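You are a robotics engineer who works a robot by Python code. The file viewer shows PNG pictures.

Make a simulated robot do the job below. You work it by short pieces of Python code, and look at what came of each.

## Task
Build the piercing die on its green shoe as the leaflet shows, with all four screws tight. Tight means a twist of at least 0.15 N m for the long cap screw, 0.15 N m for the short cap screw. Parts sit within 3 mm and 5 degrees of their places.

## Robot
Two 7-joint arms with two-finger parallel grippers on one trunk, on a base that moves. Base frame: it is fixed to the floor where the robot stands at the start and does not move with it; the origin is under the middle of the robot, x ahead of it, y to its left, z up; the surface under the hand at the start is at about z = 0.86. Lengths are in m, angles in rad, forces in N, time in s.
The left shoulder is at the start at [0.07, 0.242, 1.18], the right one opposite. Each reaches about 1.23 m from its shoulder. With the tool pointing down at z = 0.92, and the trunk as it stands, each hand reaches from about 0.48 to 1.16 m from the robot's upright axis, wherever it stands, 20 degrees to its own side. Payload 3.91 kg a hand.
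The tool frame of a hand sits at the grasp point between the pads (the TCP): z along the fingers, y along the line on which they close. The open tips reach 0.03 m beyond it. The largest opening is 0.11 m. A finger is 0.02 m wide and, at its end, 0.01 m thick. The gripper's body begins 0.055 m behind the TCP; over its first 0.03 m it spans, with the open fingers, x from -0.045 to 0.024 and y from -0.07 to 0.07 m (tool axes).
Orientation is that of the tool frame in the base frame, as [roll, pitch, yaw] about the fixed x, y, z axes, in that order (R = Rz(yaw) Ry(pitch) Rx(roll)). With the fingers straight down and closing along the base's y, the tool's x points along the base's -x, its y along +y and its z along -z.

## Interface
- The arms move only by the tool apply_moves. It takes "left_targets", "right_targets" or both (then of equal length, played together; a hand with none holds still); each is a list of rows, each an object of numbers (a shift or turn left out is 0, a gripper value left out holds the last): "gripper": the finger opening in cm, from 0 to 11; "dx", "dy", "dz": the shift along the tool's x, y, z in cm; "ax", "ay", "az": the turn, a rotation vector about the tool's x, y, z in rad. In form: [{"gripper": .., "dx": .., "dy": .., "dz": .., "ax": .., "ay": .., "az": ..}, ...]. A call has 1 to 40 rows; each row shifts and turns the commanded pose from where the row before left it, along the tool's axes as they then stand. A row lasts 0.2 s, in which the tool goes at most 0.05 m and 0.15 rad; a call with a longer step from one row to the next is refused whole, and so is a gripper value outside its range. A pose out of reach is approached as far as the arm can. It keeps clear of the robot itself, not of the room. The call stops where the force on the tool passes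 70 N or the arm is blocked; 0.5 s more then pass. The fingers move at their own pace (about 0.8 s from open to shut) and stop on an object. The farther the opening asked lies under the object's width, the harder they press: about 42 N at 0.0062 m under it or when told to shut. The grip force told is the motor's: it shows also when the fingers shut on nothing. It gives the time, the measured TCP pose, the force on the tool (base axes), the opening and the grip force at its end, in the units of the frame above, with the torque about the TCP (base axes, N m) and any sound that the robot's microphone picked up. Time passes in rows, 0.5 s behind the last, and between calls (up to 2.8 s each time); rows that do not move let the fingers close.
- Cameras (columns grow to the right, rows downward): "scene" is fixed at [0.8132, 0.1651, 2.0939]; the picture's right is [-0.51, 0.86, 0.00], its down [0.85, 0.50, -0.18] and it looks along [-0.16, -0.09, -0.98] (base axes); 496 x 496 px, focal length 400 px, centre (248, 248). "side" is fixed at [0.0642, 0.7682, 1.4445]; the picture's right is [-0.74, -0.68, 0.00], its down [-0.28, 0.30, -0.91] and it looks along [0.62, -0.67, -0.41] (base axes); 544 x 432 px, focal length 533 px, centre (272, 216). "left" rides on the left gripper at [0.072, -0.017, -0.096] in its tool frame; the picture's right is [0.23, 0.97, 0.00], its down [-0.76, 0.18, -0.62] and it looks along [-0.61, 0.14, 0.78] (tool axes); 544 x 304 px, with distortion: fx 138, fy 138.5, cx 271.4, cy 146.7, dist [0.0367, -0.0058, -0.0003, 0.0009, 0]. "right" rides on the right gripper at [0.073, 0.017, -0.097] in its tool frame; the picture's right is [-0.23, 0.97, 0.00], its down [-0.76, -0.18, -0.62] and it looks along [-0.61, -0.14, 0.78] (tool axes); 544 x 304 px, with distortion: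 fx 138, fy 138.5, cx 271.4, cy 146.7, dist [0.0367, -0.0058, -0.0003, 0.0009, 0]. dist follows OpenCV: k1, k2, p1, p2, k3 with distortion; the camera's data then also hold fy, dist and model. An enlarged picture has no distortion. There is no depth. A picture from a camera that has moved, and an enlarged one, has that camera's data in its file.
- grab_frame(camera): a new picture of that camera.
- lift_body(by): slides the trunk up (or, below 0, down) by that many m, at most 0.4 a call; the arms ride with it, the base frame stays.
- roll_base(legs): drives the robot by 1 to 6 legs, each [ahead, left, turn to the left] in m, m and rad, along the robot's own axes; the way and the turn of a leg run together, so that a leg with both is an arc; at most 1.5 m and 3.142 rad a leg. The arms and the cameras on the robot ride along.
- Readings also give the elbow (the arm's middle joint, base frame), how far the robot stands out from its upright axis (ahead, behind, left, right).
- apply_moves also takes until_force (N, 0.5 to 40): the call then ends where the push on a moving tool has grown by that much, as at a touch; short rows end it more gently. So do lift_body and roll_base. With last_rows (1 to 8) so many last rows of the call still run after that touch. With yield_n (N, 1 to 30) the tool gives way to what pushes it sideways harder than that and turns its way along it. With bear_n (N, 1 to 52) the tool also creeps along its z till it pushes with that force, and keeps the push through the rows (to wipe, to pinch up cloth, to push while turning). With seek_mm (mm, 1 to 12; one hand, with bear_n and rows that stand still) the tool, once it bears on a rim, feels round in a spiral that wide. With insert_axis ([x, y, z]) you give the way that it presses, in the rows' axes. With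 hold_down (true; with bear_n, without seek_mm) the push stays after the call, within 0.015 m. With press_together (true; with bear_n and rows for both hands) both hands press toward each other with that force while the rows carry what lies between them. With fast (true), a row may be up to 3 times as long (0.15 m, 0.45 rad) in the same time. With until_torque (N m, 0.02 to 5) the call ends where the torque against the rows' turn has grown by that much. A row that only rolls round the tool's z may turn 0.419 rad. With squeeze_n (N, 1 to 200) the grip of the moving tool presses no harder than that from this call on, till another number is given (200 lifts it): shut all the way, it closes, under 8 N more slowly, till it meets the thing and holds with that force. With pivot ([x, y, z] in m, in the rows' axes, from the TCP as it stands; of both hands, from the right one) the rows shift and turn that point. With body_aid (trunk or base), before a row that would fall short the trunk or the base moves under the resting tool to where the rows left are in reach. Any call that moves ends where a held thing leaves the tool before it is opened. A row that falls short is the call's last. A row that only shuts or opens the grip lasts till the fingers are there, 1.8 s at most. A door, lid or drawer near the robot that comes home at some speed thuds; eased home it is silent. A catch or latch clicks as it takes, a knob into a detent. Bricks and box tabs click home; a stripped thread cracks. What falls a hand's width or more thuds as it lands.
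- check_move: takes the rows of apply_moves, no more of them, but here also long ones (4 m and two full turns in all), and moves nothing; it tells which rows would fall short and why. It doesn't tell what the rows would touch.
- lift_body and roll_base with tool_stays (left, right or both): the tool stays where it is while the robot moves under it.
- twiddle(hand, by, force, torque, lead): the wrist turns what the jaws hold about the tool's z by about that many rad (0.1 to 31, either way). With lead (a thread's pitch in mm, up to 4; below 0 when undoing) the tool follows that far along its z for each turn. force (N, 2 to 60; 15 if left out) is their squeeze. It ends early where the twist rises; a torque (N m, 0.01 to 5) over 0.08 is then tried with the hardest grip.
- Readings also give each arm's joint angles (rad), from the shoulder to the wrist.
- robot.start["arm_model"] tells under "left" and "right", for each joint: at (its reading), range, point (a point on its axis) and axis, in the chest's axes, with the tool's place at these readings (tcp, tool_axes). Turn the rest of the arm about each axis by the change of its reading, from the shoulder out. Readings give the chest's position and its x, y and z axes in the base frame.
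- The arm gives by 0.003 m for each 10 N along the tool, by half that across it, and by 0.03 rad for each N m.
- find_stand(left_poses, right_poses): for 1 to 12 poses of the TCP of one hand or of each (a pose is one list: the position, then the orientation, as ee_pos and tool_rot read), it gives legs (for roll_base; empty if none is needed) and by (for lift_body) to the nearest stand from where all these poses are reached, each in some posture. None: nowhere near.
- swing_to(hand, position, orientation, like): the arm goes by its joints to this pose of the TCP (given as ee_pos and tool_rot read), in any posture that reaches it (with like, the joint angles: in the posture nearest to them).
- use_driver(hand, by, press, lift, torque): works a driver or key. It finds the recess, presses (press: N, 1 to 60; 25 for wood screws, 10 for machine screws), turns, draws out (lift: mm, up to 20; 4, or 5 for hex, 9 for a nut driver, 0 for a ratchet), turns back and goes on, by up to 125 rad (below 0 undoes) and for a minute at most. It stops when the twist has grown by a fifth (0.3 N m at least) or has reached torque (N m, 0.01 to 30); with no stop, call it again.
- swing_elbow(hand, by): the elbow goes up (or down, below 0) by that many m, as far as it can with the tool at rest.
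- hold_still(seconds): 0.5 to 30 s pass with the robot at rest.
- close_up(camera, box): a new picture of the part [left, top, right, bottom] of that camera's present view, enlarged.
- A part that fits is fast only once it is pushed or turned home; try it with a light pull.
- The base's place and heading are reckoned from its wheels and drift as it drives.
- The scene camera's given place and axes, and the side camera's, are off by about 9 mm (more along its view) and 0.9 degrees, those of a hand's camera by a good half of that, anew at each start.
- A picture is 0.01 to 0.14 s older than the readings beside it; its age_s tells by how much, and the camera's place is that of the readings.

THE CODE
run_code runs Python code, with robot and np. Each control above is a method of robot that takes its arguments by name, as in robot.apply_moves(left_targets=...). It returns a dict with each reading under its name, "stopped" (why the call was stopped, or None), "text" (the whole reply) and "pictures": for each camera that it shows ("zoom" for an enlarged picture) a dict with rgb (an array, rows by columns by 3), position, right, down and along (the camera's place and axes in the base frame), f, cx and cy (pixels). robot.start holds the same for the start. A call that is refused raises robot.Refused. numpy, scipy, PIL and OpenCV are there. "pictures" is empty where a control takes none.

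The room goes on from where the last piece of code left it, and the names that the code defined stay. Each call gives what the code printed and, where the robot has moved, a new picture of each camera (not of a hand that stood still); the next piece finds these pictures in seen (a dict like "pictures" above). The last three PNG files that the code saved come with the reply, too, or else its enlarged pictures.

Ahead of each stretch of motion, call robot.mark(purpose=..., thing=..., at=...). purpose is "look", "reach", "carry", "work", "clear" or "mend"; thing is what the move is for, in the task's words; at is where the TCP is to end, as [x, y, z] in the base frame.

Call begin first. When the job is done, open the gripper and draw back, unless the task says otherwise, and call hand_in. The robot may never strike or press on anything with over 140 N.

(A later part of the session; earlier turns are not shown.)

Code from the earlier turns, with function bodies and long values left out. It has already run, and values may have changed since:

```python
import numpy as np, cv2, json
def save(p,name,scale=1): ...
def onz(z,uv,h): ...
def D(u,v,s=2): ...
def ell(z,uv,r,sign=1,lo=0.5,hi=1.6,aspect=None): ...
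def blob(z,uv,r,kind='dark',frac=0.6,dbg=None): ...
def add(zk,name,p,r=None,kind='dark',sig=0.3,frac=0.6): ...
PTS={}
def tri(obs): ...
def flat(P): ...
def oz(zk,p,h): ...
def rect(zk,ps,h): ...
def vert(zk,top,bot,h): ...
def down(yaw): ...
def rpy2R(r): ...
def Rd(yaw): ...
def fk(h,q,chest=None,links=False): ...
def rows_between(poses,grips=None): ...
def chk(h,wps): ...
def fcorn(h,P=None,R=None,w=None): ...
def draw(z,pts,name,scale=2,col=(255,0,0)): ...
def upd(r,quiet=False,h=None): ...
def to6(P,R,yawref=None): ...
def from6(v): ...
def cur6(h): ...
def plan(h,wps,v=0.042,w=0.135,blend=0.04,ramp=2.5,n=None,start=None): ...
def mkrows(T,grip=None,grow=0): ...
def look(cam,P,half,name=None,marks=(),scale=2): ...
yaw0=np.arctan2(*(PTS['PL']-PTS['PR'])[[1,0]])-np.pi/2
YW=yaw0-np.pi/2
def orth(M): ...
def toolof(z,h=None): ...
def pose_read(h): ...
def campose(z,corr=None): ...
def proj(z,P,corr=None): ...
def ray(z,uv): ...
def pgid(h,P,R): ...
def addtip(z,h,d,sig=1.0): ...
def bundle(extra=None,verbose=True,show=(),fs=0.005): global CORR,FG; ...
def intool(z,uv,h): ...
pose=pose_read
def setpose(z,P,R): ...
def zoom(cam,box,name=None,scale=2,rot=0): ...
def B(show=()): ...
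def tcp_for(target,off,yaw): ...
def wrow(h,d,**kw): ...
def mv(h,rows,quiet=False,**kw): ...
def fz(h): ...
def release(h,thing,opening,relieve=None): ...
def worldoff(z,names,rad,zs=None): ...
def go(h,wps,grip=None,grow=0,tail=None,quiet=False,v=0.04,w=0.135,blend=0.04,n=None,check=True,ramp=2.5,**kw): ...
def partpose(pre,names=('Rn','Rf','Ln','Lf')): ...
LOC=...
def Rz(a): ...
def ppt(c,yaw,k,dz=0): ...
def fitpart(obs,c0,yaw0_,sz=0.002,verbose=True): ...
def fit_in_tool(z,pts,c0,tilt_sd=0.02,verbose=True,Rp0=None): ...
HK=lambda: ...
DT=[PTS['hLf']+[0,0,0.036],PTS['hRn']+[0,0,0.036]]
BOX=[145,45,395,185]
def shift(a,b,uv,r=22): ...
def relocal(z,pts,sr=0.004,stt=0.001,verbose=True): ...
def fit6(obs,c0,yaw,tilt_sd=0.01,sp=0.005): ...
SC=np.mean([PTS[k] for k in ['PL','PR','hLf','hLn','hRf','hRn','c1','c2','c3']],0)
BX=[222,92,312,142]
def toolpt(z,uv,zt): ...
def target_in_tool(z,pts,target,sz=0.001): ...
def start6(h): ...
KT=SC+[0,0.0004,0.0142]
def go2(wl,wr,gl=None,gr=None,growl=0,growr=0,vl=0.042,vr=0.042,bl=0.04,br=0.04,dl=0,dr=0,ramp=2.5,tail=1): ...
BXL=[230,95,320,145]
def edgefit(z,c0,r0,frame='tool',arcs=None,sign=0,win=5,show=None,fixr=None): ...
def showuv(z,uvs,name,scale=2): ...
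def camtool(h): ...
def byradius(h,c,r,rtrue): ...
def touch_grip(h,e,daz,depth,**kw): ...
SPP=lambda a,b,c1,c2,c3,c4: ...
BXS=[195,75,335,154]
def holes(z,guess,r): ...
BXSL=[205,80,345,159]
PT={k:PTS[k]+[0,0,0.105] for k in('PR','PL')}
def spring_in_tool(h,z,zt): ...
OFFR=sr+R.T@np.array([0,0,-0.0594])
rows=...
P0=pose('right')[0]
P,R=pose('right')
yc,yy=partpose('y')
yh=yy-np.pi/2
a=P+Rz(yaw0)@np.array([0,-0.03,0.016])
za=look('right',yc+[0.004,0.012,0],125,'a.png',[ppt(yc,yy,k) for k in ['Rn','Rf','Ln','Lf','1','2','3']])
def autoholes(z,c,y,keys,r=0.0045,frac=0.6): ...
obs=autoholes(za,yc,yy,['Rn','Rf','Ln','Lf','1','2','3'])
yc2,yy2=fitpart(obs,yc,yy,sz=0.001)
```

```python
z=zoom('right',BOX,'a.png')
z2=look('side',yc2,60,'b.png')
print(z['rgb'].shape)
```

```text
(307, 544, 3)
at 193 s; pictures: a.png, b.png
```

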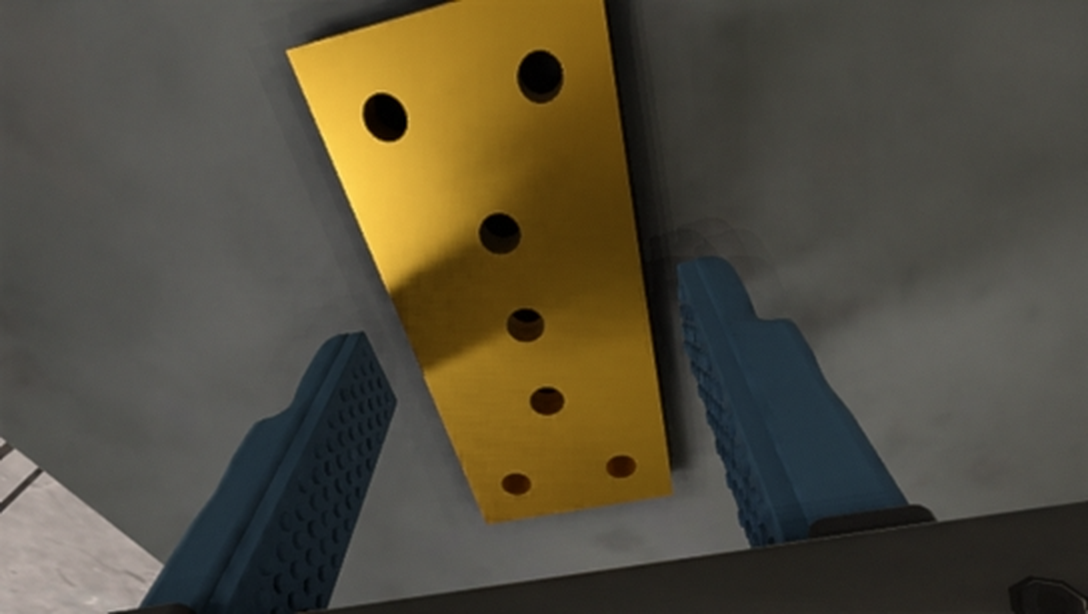

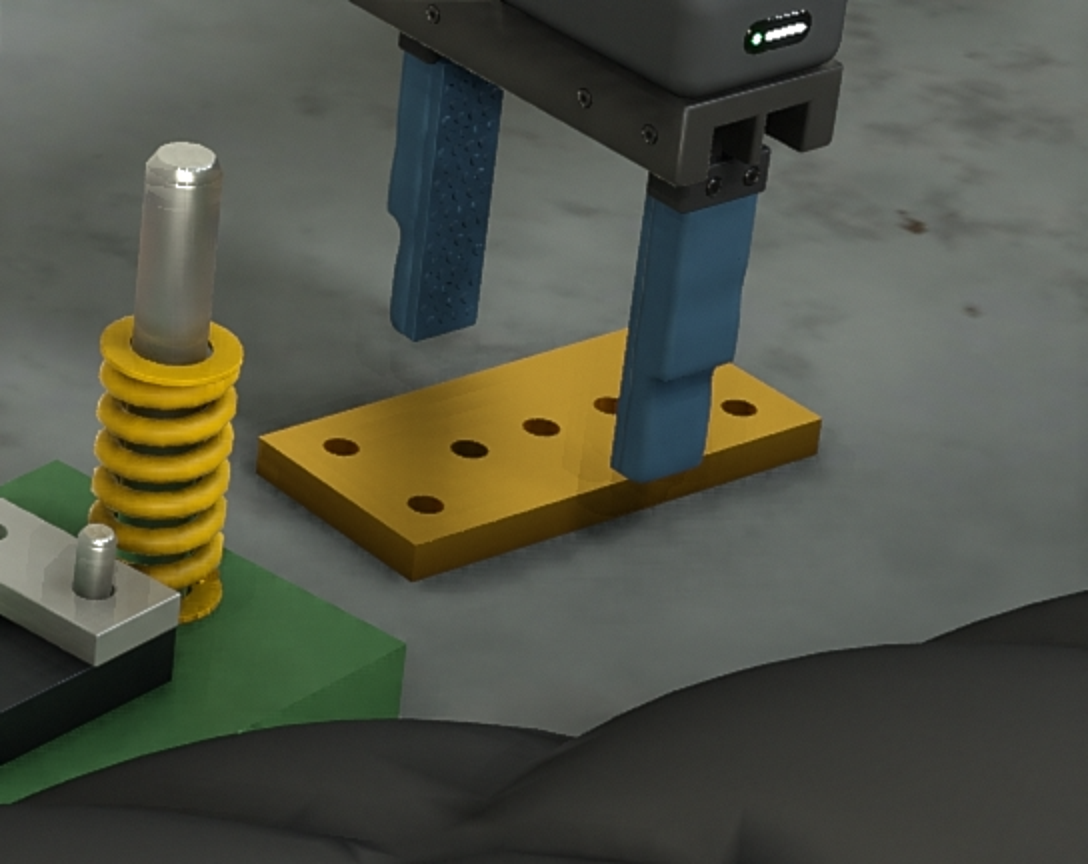

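```python
P,R=pose('right'); e=R.T@(yc2-P)
yh_now=cur6('right')[3]; daz=-( (yy2-np.pi/2)-yh_now)
print(e,daz,yh_now)
robot.mark(purpose='reach',thing='yellow stripper plate',at=[float(yc2[0]),float(yc2[1]),0.8905])
r=touch_grip('right',e,daz,e[2]+0.010-0.0305,squeeze_n=22)
print(cur6('right'))
z0=zoom('right',BOX,'a.png')
```

```text
[-0.0015 -0.0008  0.0395] 0.0022588657734732287 -1.9265926535897933
t: 196.3 | right_ee_pos: [0.5125, -0.1923, 0.8903] | right_tool_rot: [-3.14, 0.002, 1.21] | right_contact_force: [-1.3, 1.5, 0.4] | right_moment: [-0.06, 0.0, 0.01] | right_gripper_width: 0.0558 | right_grip_force: 21.5 | right joints allow a turn about the tool's z of: [2.793, -3.142] | a touch in row 9; it went on from row 10
[ 0.5125 -0.1923  0.8903 -1.9316 -0.0016 -0.002 ]
at 196 s; pictures: scene, right, side, a.png
```

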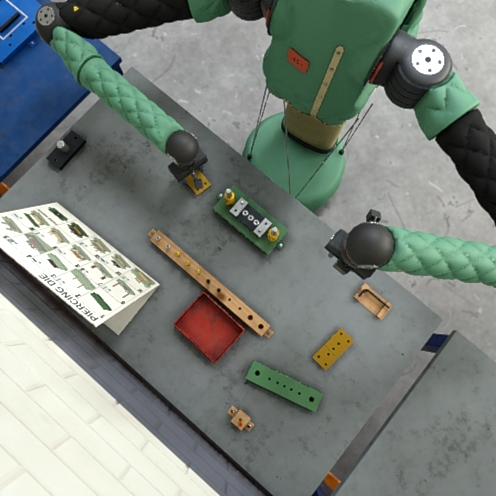

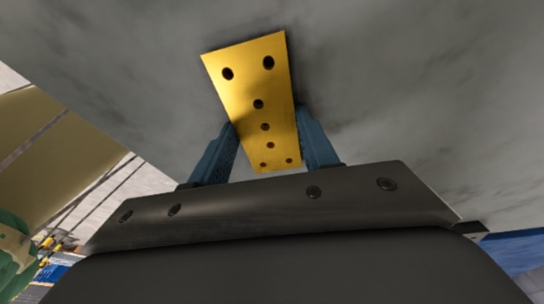

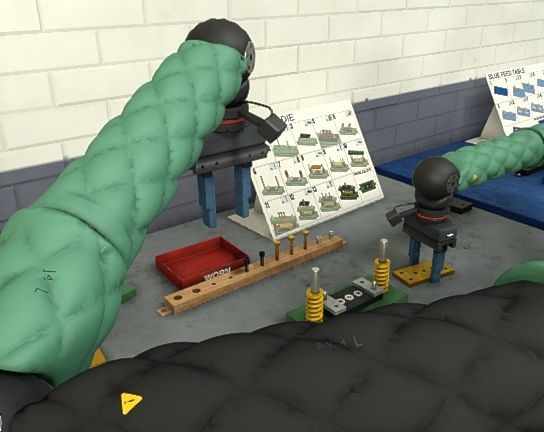

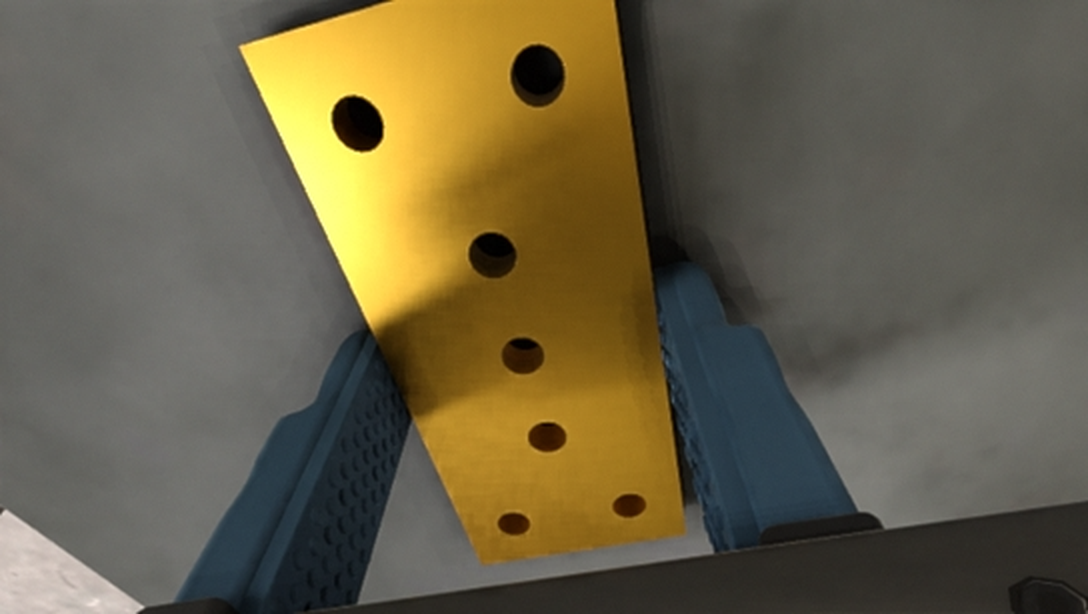

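```python
K7=['Ln','Lf','3','2','1','Rn','Rf']
g=[(358,123),(538,75),(492,255),(523,355),(547,437),(514,523),(629,505)];rr=[14,15,12,10,9,8,8]
H0=holes(z0,g,rr);print(np.round(H0,1))
cY,RY=fit_in_tool(z0,dict(zip(K7,H0)),np.array([0,0,0.021]),tilt_sd=0.003)
print(DT,KT,YW)
for x in (0.60,0.62,0.64,0.66):print(x,Rz(yaw0).T@(np.array([x,0.02,0.8875])-SC))
print(Rz(yaw0).T@(pose('right')[0]-SC))
```

```text
[[357.9 123.7]
 [538.   76. ]
 [492.9 255.5]
 [522.8 355.6]
 [547.4 437.2]
 [513.8 524.1]
 [629.5 505.7]]
in tool [ 1.28 -0.09 21.27 -0.01  0.11 -1.36] res [0.1 0.1 0.1 0.2 0.  0.  0.1]
[array([0.5666, 0.088 , 0.9235]), array([ 0.5211, -0.0014,  0.9235])] [0.5438 0.0437 0.9017] -1.7395778182294785
0.6 [ 0.0593 -0.0136  0.    ]
0.62 [ 0.079  -0.0102  0.    ]
0.64 [ 0.0987 -0.0069  0.    ]
0.66 [ 0.1184 -0.0035  0.    ]
[ 0.0087 -0.2376  0.0028]
at 196 s; pictures: none, as the robot has not moved
```

```python
def SL(x,y,z): 
    p=SC+Rz(yaw0)@np.array([x,y,0]);p[2]=z;return p
robot.mark(purpose='carry',thing='yellow stripper plate',at=[float(KT[0]),float(KT[1]),0.9405])
P,R=pose('right')
r=go('right',[[P[0]+0.002,P[1],0.903,cur6('right')[3]]],v=0.005,ramp=2)
z1=zoom('right',BOX,'a.png')
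H1=holes(z1,g,rr);print(np.round(np.array(H1)-H0,1))
cY,RY=fit_in_tool(z1,dict(zip(K7,H1)),np.array([0,0,0.021]),tilt_sd=0.02)
```

```text
t: 197.5 | right_ee_pos: [0.5134, -0.1916, 0.9021] | right_tool_rot: [-3.14, 0.002, 1.21] | right_contact_force: [-0.1, -0.9, -4.8] | right_moment: [-0.01, 0.02, 0.03] | right_gripper_width: 0.0558 | right_grip_force: 21.4 | right joints allow a turn about the tool's z of: [2.793, -3.142]
  rows 4 err [-1.1  0.7 -0.9  0.  -1.6 -2. ]
[[ 0.1 -0. ]
 [ 0.1 -0.2]
 [ 0.3 -0.9]
 [ 0.1 -0.1]
 [ 0.  -0.1]
 [-0.  -0. ]
 [ 0.   0.1]]
in tool [ 1.28 -0.08 21.36  0.34 -1.96 -1.9 ] res [0.2 0.1 0.3 0.1 0.  0.  0.1]
at 198 s; pictures: scene, right, side, a.png
```

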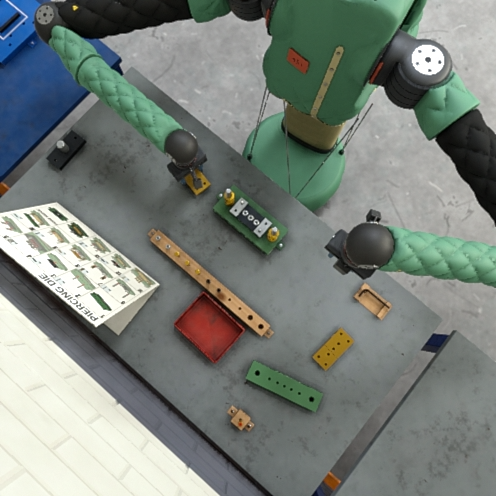

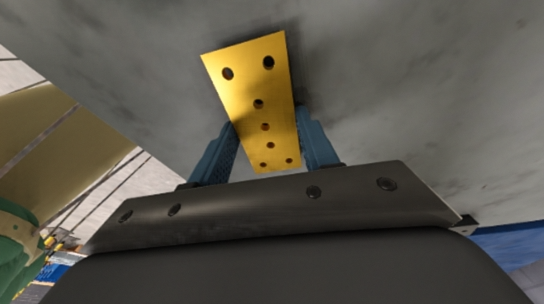

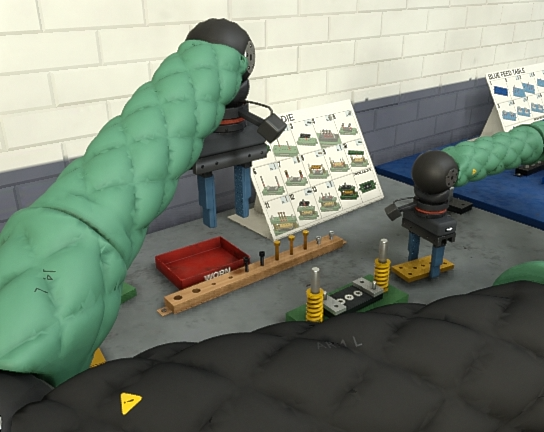

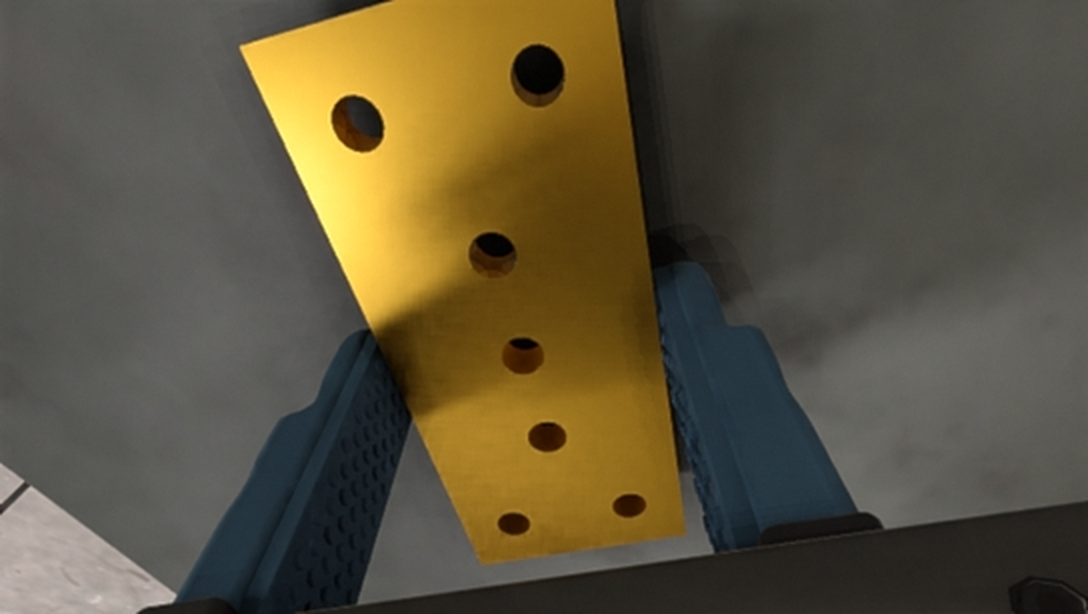

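```python
W=[[*SL(0.082,-0.168,0.950),YW-0.06],[*SL(0.085,-0.0012,0.962),YW],[*SL(-0.0005,-0.0012,0.9615),YW]]
r=go('right',W,v=0.016,ramp=4,blend=[0.04,0.033],tail=[{}])
z1=zoom('right',BOX,'a.png')
zs=look('side',KT+[0,0,0.02],50,'b.png')
zl=look('left',KT+[0,0,0.02],45,'c.png')
```

```text
t: 203.1 | right_ee_pos: [0.5439, 0.0436, 0.962] | right_tool_rot: [3.14, 0.003, 1.397] | right_contact_force: [0.1, -0.1, -5.5] | right_moment: [0.0, 0.01, -0.01] | right_gripper_width: 0.0558 | right_grip_force: 21.9 | right joints allow a turn about the tool's z of: [2.793, -3.142]
  rows 26 err [ 0.8  1.4  0.5 -5.   1.6 -3. ]
at 203 s; pictures: scene, right, side, a.png, b.png, c.png
```

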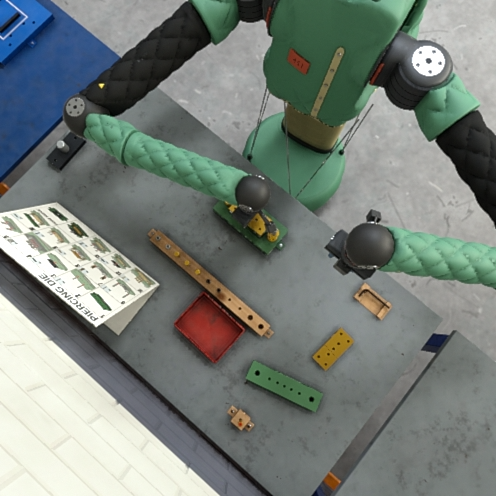

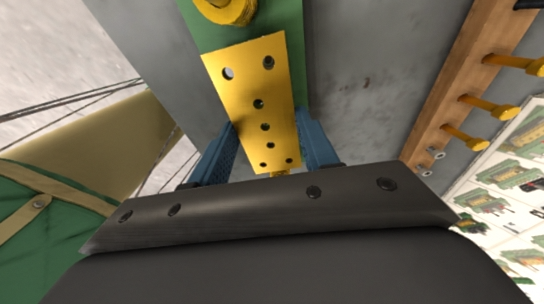

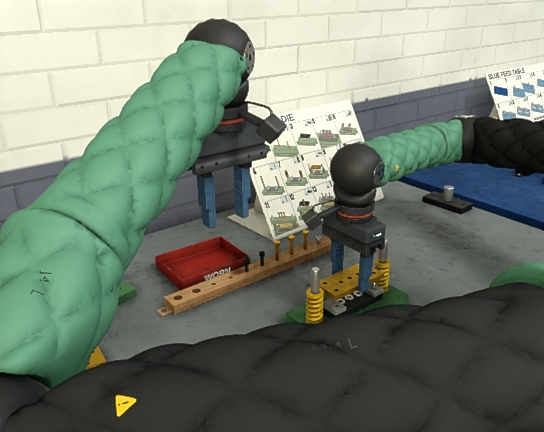

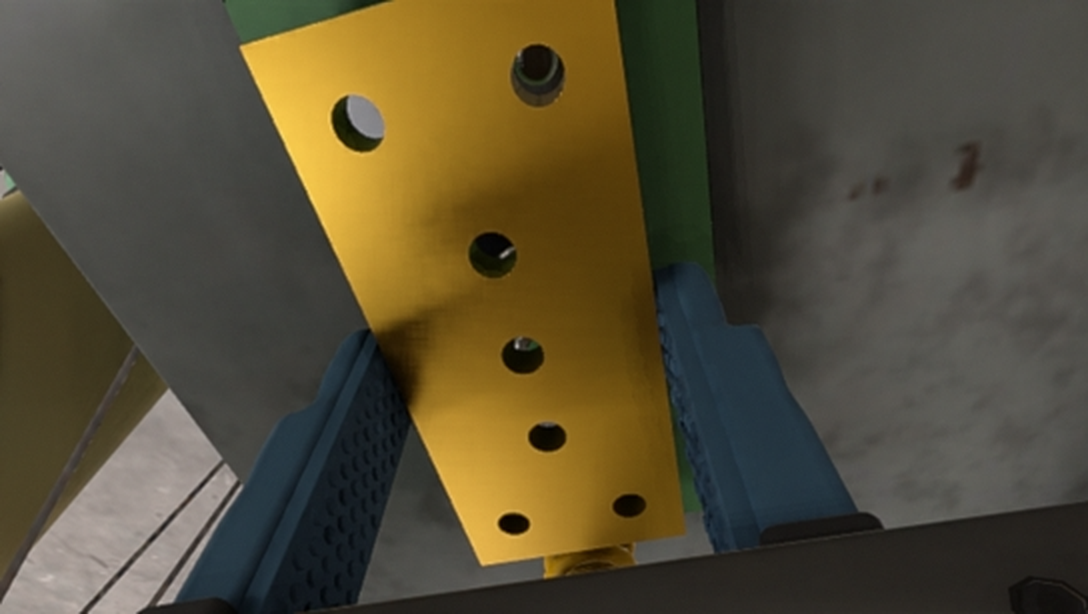

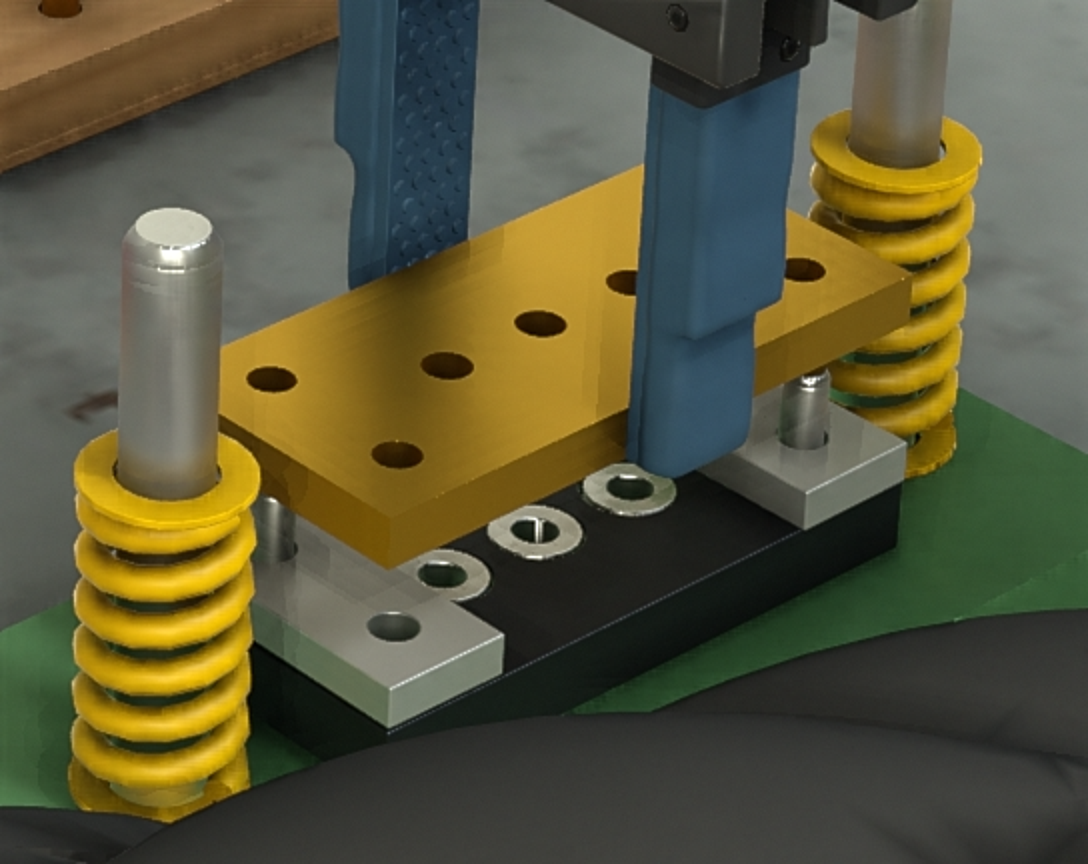

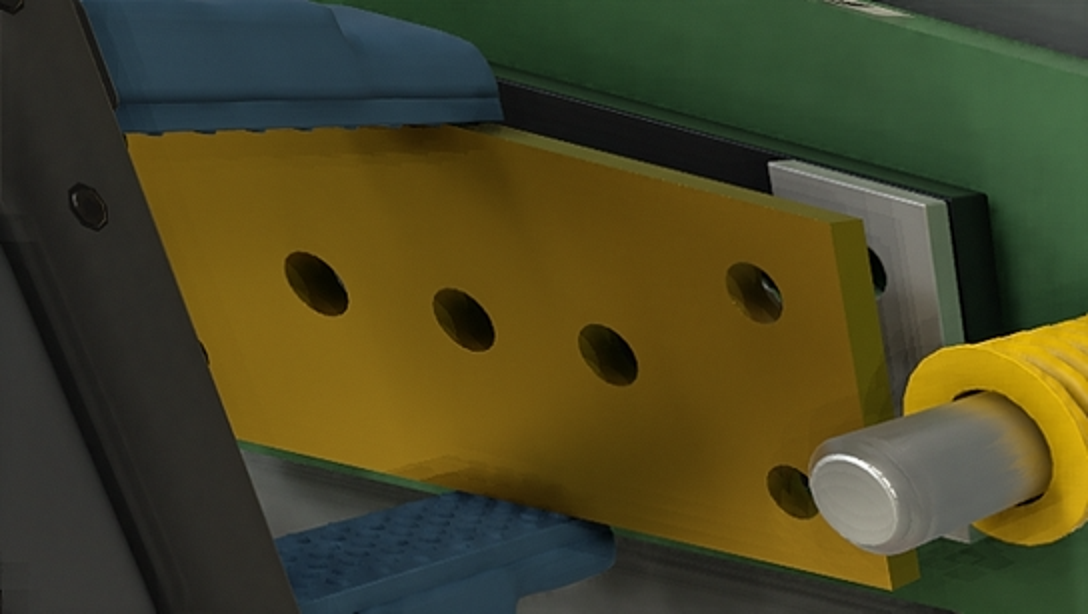

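```python
H1=holes(z1,g,rr);print(np.round(np.array(H1)-H0,1))
P,R=pose('right');cw=P+R@np.array([0.0012,-0.0001,0.0212]);print('by hand',cw,cur6('right')[3]+np.pi/2-yaw0)
sp=dict(zip(['Lf','Ln','3','2'],holes(zs,[(272,379),(397,454),(447,366),(540,323)],[13,13,13,13])))
lp=dict(zip(['1','2','3','Ln'],holes(zl,[(316,283),(463,319),(608,354),(755,293)],[17,17,17,16])))
print(sp,lp)
known_s=[(ppt(KT,yaw0,'1'),(629,488)),(ppt(KT,yaw0,'2'),(535,531)),(ppt(KT,yaw0,'3'),(442,574)),(ppt(KT,yaw0,'Ln',0.008),(393,626)),(PT['PL'],(172,228))]
for p,u in known_s: print(np.round(proj(zs,p)*2,1),u)
print(np.round(proj(zl,PT['PL'])*2,1),(854,496))
for nm,c in [('diecorner',ppt(KT,yaw0,(-0.028,0.0625))),('spc',ppt(KT,yaw0,(-0.028,0.060),0.008)),('spc2',ppt(KT,yaw0,(-0.028,0.036),0.008))]: print(nm,np.round(proj(zl,c)*2,1),np.round(proj(zs,c)*2,1))
x=fit6([(zs,sp),(zl,lp)],cw,yaw0,tilt_sd=0.003)
print('rel',Rz(yaw0).T@(x[:3]-KT)*1000,x[3]-yaw0)
draw(zs,[DT[0],DT[1]]+[p for p,u in known_s]+[ppt(cw,yaw0,k) for k in K7],'b.png',2)
draw(zl,[DT[0],DT[1],PT['PL']]+[ppt(cw,yaw0,k) for k in K7],'c.png',2)
```

```text
[[ 9.9 -2.3]
 [ 0.3 -0.1]
 [-1.3 -0.6]
 [ 0.6  1.1]
 [ 0.2  0.5]
 [ 0.3 -0.3]
 [ 0.2  0.1]]
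by hand [0.544  0.0447 0.9408] -0.005014835360314329
{'Lf': array([271.7958, 379.667 ]), 'Ln': array([397.4419, 455.155 ]), '3': array([446.5501, 365.9092]), '2': array([540.538 , 323.9413])} {'1': array([316.3461, 283.8486]), '2': array([464.0955, 319.9055]), '3': array([608.5699, 355.2545]), 'Ln': array([754.9503, 292.3642])}
[623.2 487.5] (629, 488)
[533.6 530.6] (535, 531)
[441.7 574.8] (442, 574)
[394.8 627.2] (393, 626)
[171.7 225.8] (172, 228)
[856.2 498.9] (854, 496)
diecorner [958.  193.5] [384.4 735.1]
spc [920.2 192.2] [397.4 688.2]
spc2 [773.1 154. ] [502.9 636.2]
fit6 [ 0.5457  0.0423  0.9414 -0.1726 -0.003  -0.0002] sd [0.1 0.2 0.2 2.1 2.1 2.8] res [0.1 0.1 0.4 0.3 0.6 0.3 0.2 0.4]
rel [ 2.1066 -1.1514 39.7211] -0.0038336258121361155
at 203 s; pictures: b.png, c.png
```

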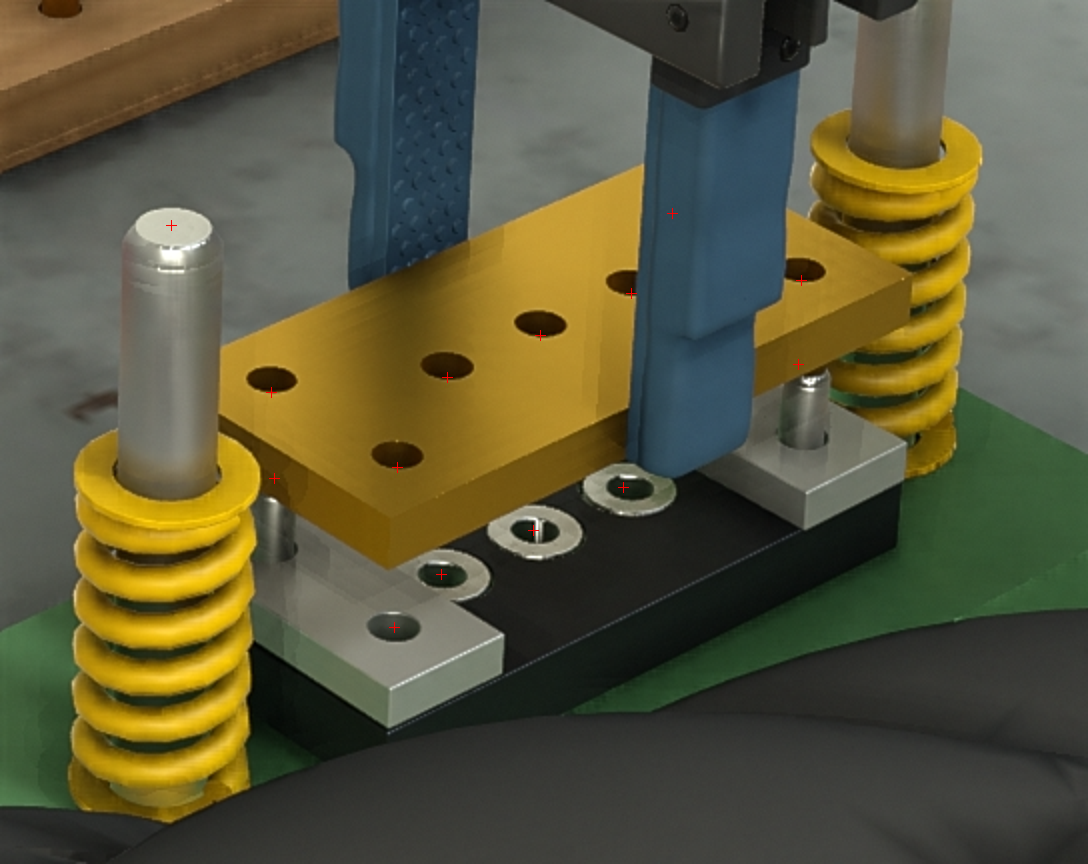

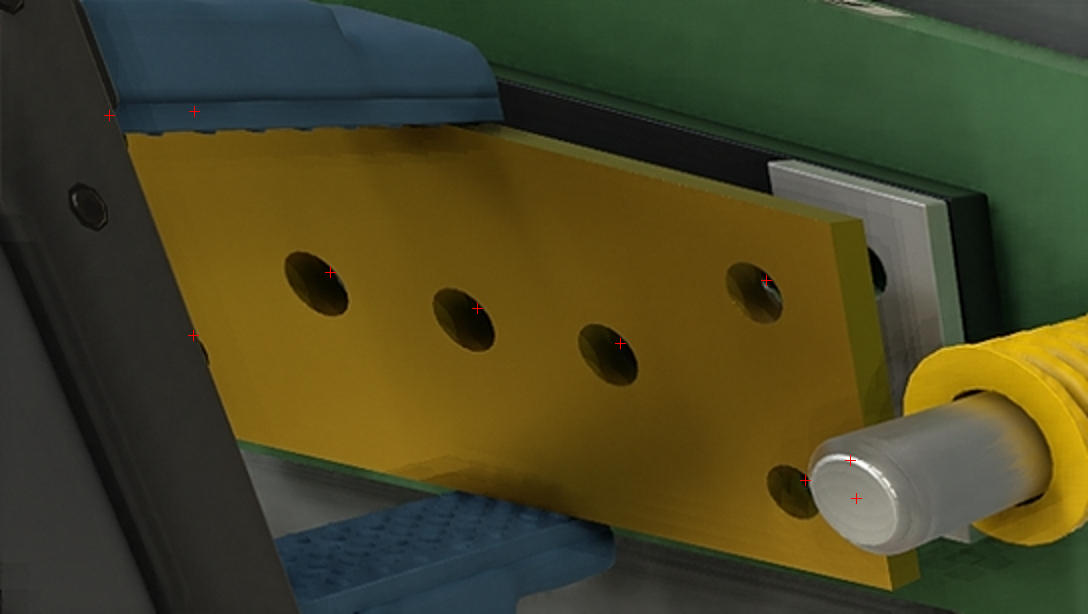

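```python
z2=zoom('right',[165,0,325,90])
def circ(c,r,n=24): return [np.array(c)+r*np.array([np.cos(a),np.sin(a),0]) for a in np.linspace(0,2*np.pi,n,endpoint=False)]
PLs=PT['PL'].copy();PLs[2]=0.947
mk=circ(PLs,0.008)+circ(PLs,0.015)+[SL(x,y,0.8875) for x in(-0.05,0.05) for y in np.linspace(0,0.13,14)]+circ(DT[0],0.003,12)+[ppt(KT,yaw0,'Ln',0.008)]
draw(z2,mk,'a.png',2)
z3=zoom('right',[245,45,295,73])
draw(z3,circ(DT[0],0.003,12)+circ(DT[0]-[0,0,0.0138],0.0043,12),'b.png',2)
```

```text
at 203 s; pictures: a.png, b.png
```

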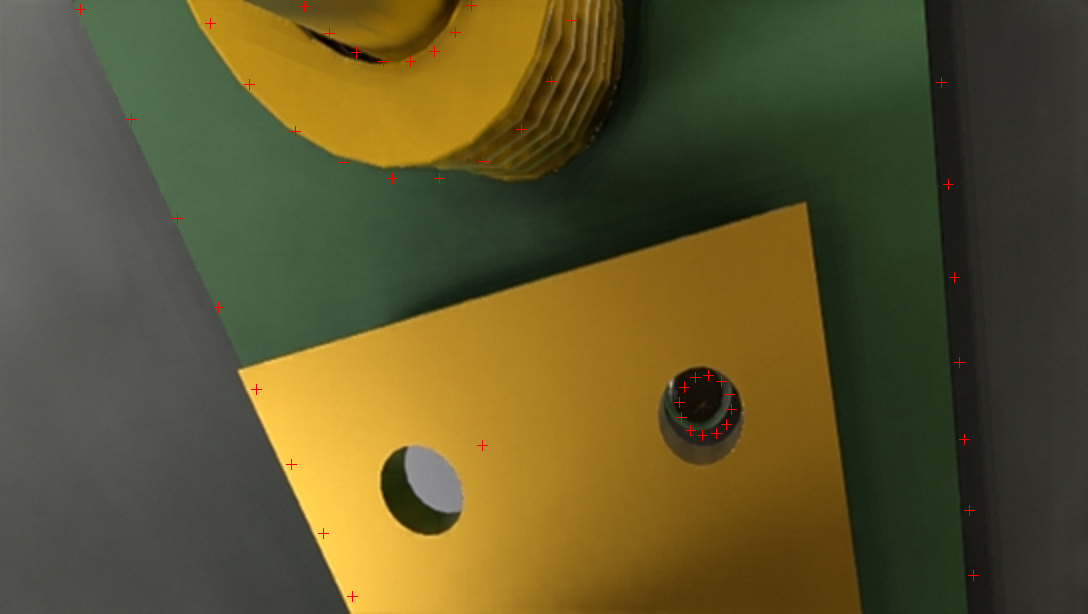

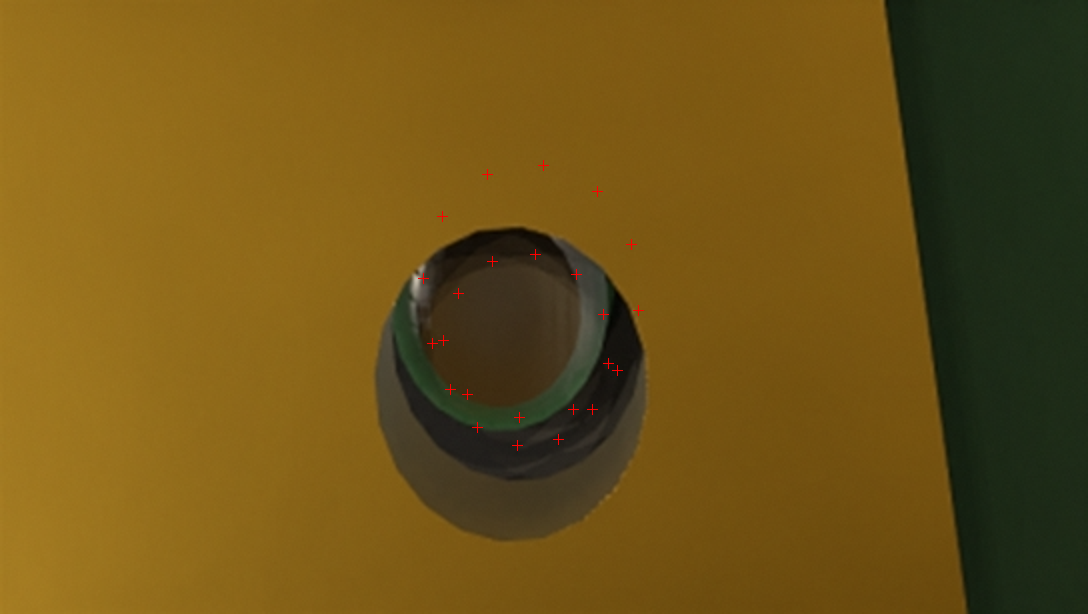

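```python
P,R=pose('right')
for zt in (0.0375,0.0385,0.0395):
    print(zt,np.round(toolpt(z3,D(504,336),zt)*1000,2))
for zt in (0.0205,0.021,0.0215):
    print('hole',zt,np.round(toolpt(z3,D(511,384),zt)*1000,2))
print('hole fit',np.round((cY+RY@np.array([*LOC['Lf'],0]))*1000,2))
print('pred dowel',np.round(R.T@(DT[0]-P)*1000,2))
# side view of the dowels
for nm,u,k in (('R base',(804,437),'Rn'),('L base',(272,548),'Lf'),('Ln hole',(393,626),'Ln')):
    print(nm,np.round(Rz(yaw0).T@(onz(zs,D(*u),0.9097)-ppt(KT,yaw0,k,0.008))*1000,2))
zz=look('side',DT[1],16,'b.png',marks=circ(DT[1],0.004,12)+circ(DT[1]-[0,0,0.0138],0.0043,12))
```

```text
0.0375 [48.59 14.01 37.5 ]
0.0385 [48.46 13.96 38.5 ]
0.0395 [48.33 13.9  39.5 ]
hole 0.0205 [49.45 14.83 20.5 ]
hole 0.021 [49.38 14.8  21.  ]
hole 0.0215 [49.31 14.78 21.5 ]
hole fit [49.31 14.83 21.46]
pred dowel [47.81 14.63 38.42]
R base [-1.89 -0.7   0.04]
L base [ 0.07 -0.5   0.04]
Ln hole [0.38 0.03 0.04]
at 203 s; pictures: b.png
```

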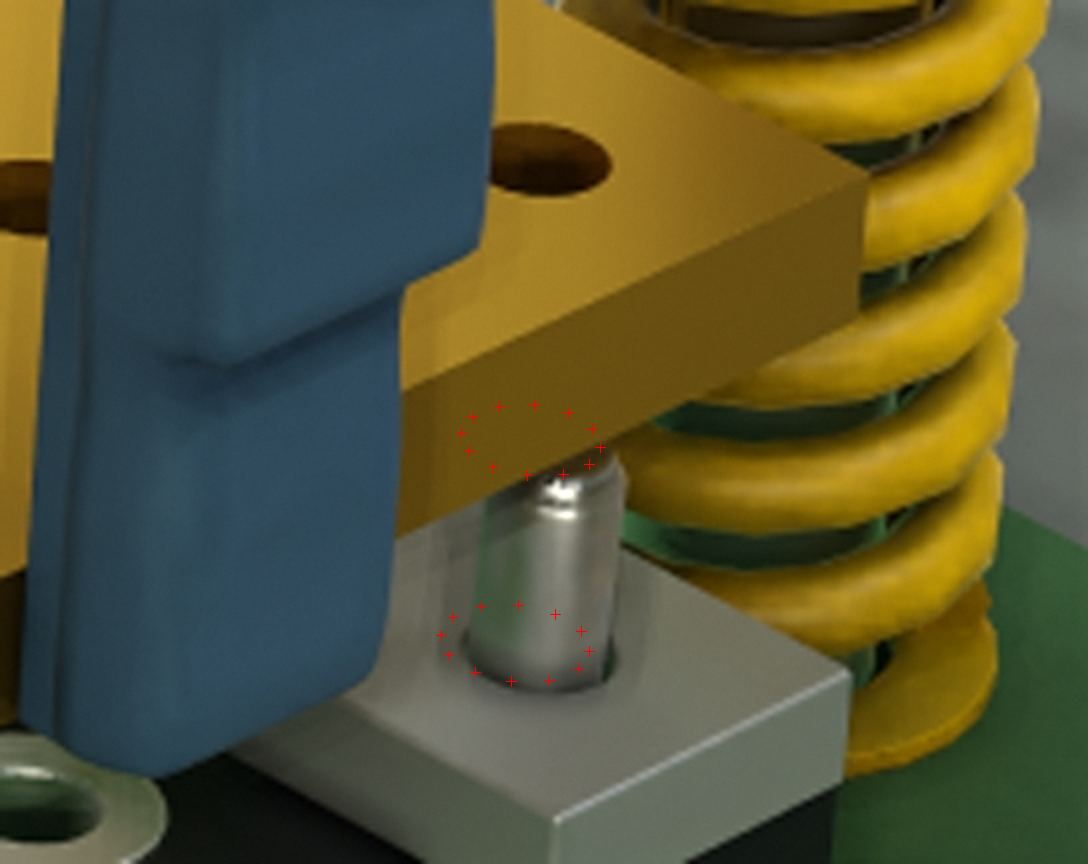

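```python
rows=[dict(dx=-0.105,dy=-0.145,az=0.010,dz=0.3),dict(dz=0.3)]+[dict(dz=0.2)]*3+[dict(dz=0.3)]*5
r=mv('right',rows,until_force=7)
zs=look('side',KT+[0,0,0.02],50,'b.png')
z1=zoom('right',BOX,'a.png')
```

```text
t: 205.2 | right_ee_pos: [0.5441, 0.0425, 0.9483] | right_tool_rot: [3.14, 0.003, 1.395] | right_contact_force: [-1.0, -1.4, -3.8] | right_moment: [0.03, -0.04, -0.01] | right_gripper_width: 0.0558 | right_grip_force: 21.5 | right joints allow a turn about the tool's z of: [2.793, -3.316] | stopped in row 8 (right hand): the force on the tool changed by as much as was asked; the commanded pose now lies on the row's line, as far along as the tool got
at 205 s; pictures: scene, right, side, b.png, a.png
```

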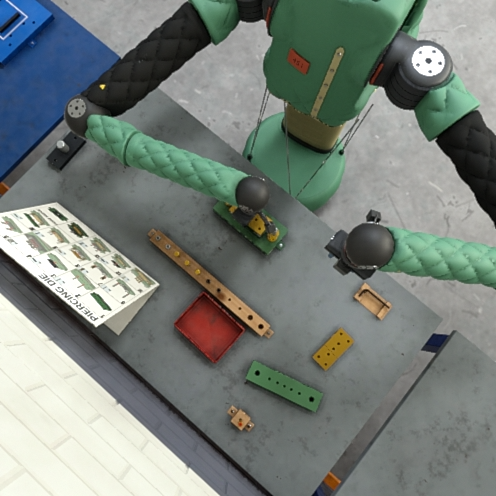

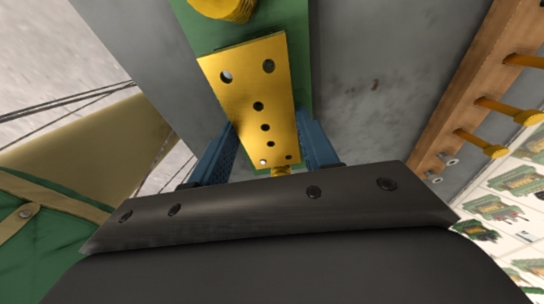

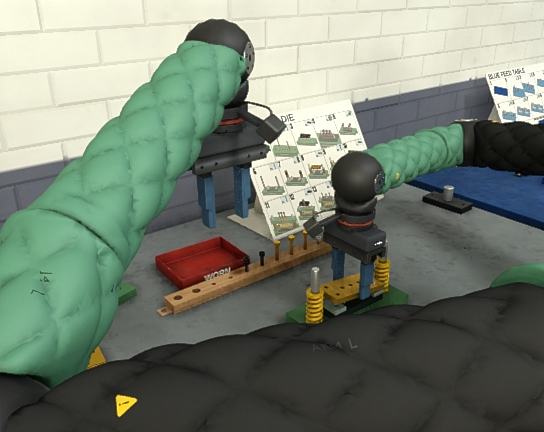

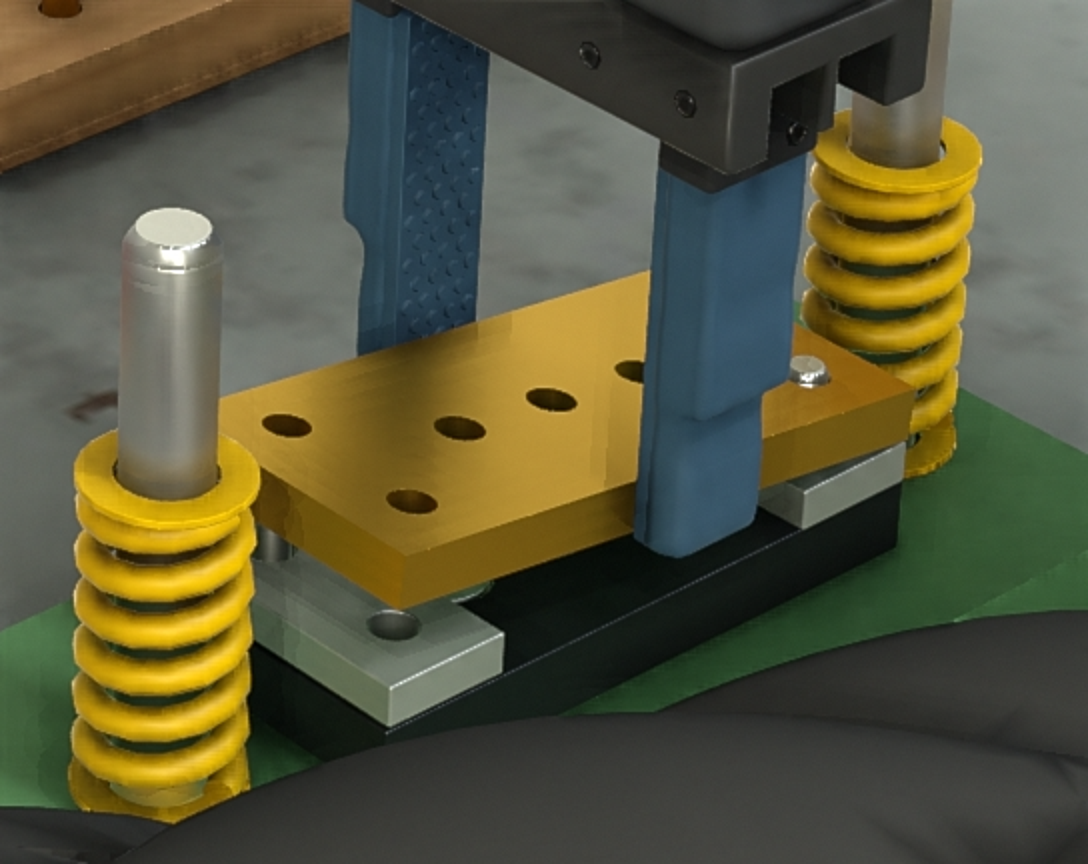

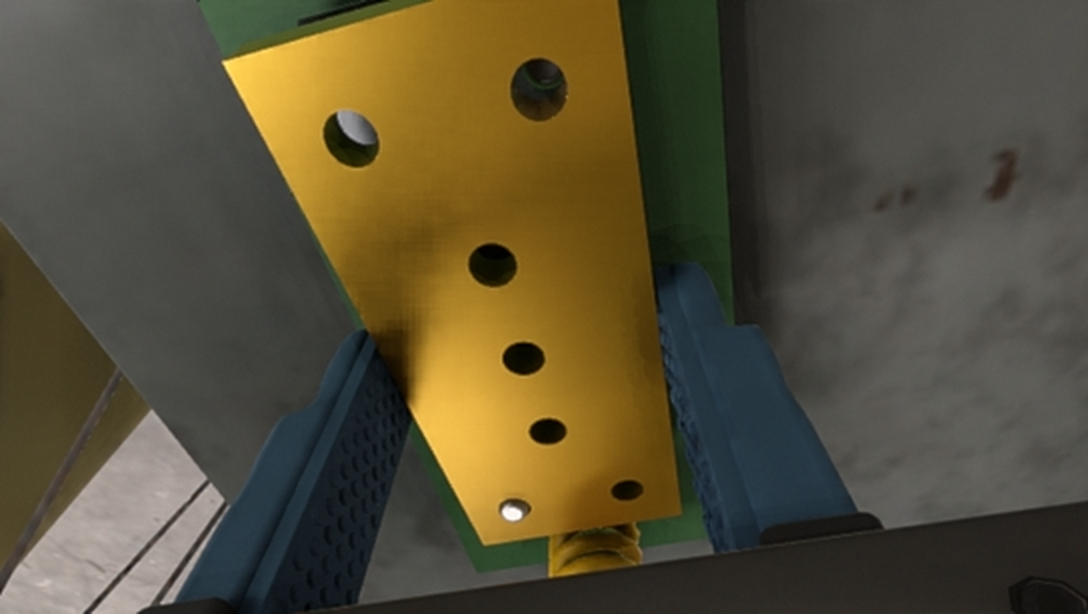

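```python
H2=holes(z1,[(351,138),(539,89),(493,265),(523,358),(548,431),(627,490)],[14,15,12,10,9,8])
K6=['Ln','Lf','3','2','1','Rf']
c2,R2=fit_in_tool(z1,dict(zip(K6,H2)),cY,tilt_sd=0.3)
z3=zoom('right',[245,52,295,80])
P,R=pose('right')
hb=c2+R2@np.array([*LOC['Lf'],-0.010]);ht=c2+R2@np.array([*LOC['Lf'],0])
print('hole top',ht*1000,'bottom',hb*1000)
cb=[P+R@(hb+R2@np.array([0.0044*np.cos(a),0.0044*np.sin(a),0])) for a in np.linspace(0,6.28,16)]
draw(z3,cb,'a.png',2)
zl=look('left',DT[0],18,'c.png')
zz=look('side',DT[0],18,'b.png',marks=circ(DT[0],0.004,12))
```

```text
in tool [-0.71 -0.37 23.68 93.49 76.73 -7.91] res [0.4 0.4 0.8 0.3 0.6 0.3]
hole top [47.3235 14.3618 21.3787] bottom [48.0852 13.4262 31.3056]
at 205 s; pictures: a.png, c.png, b.png
```

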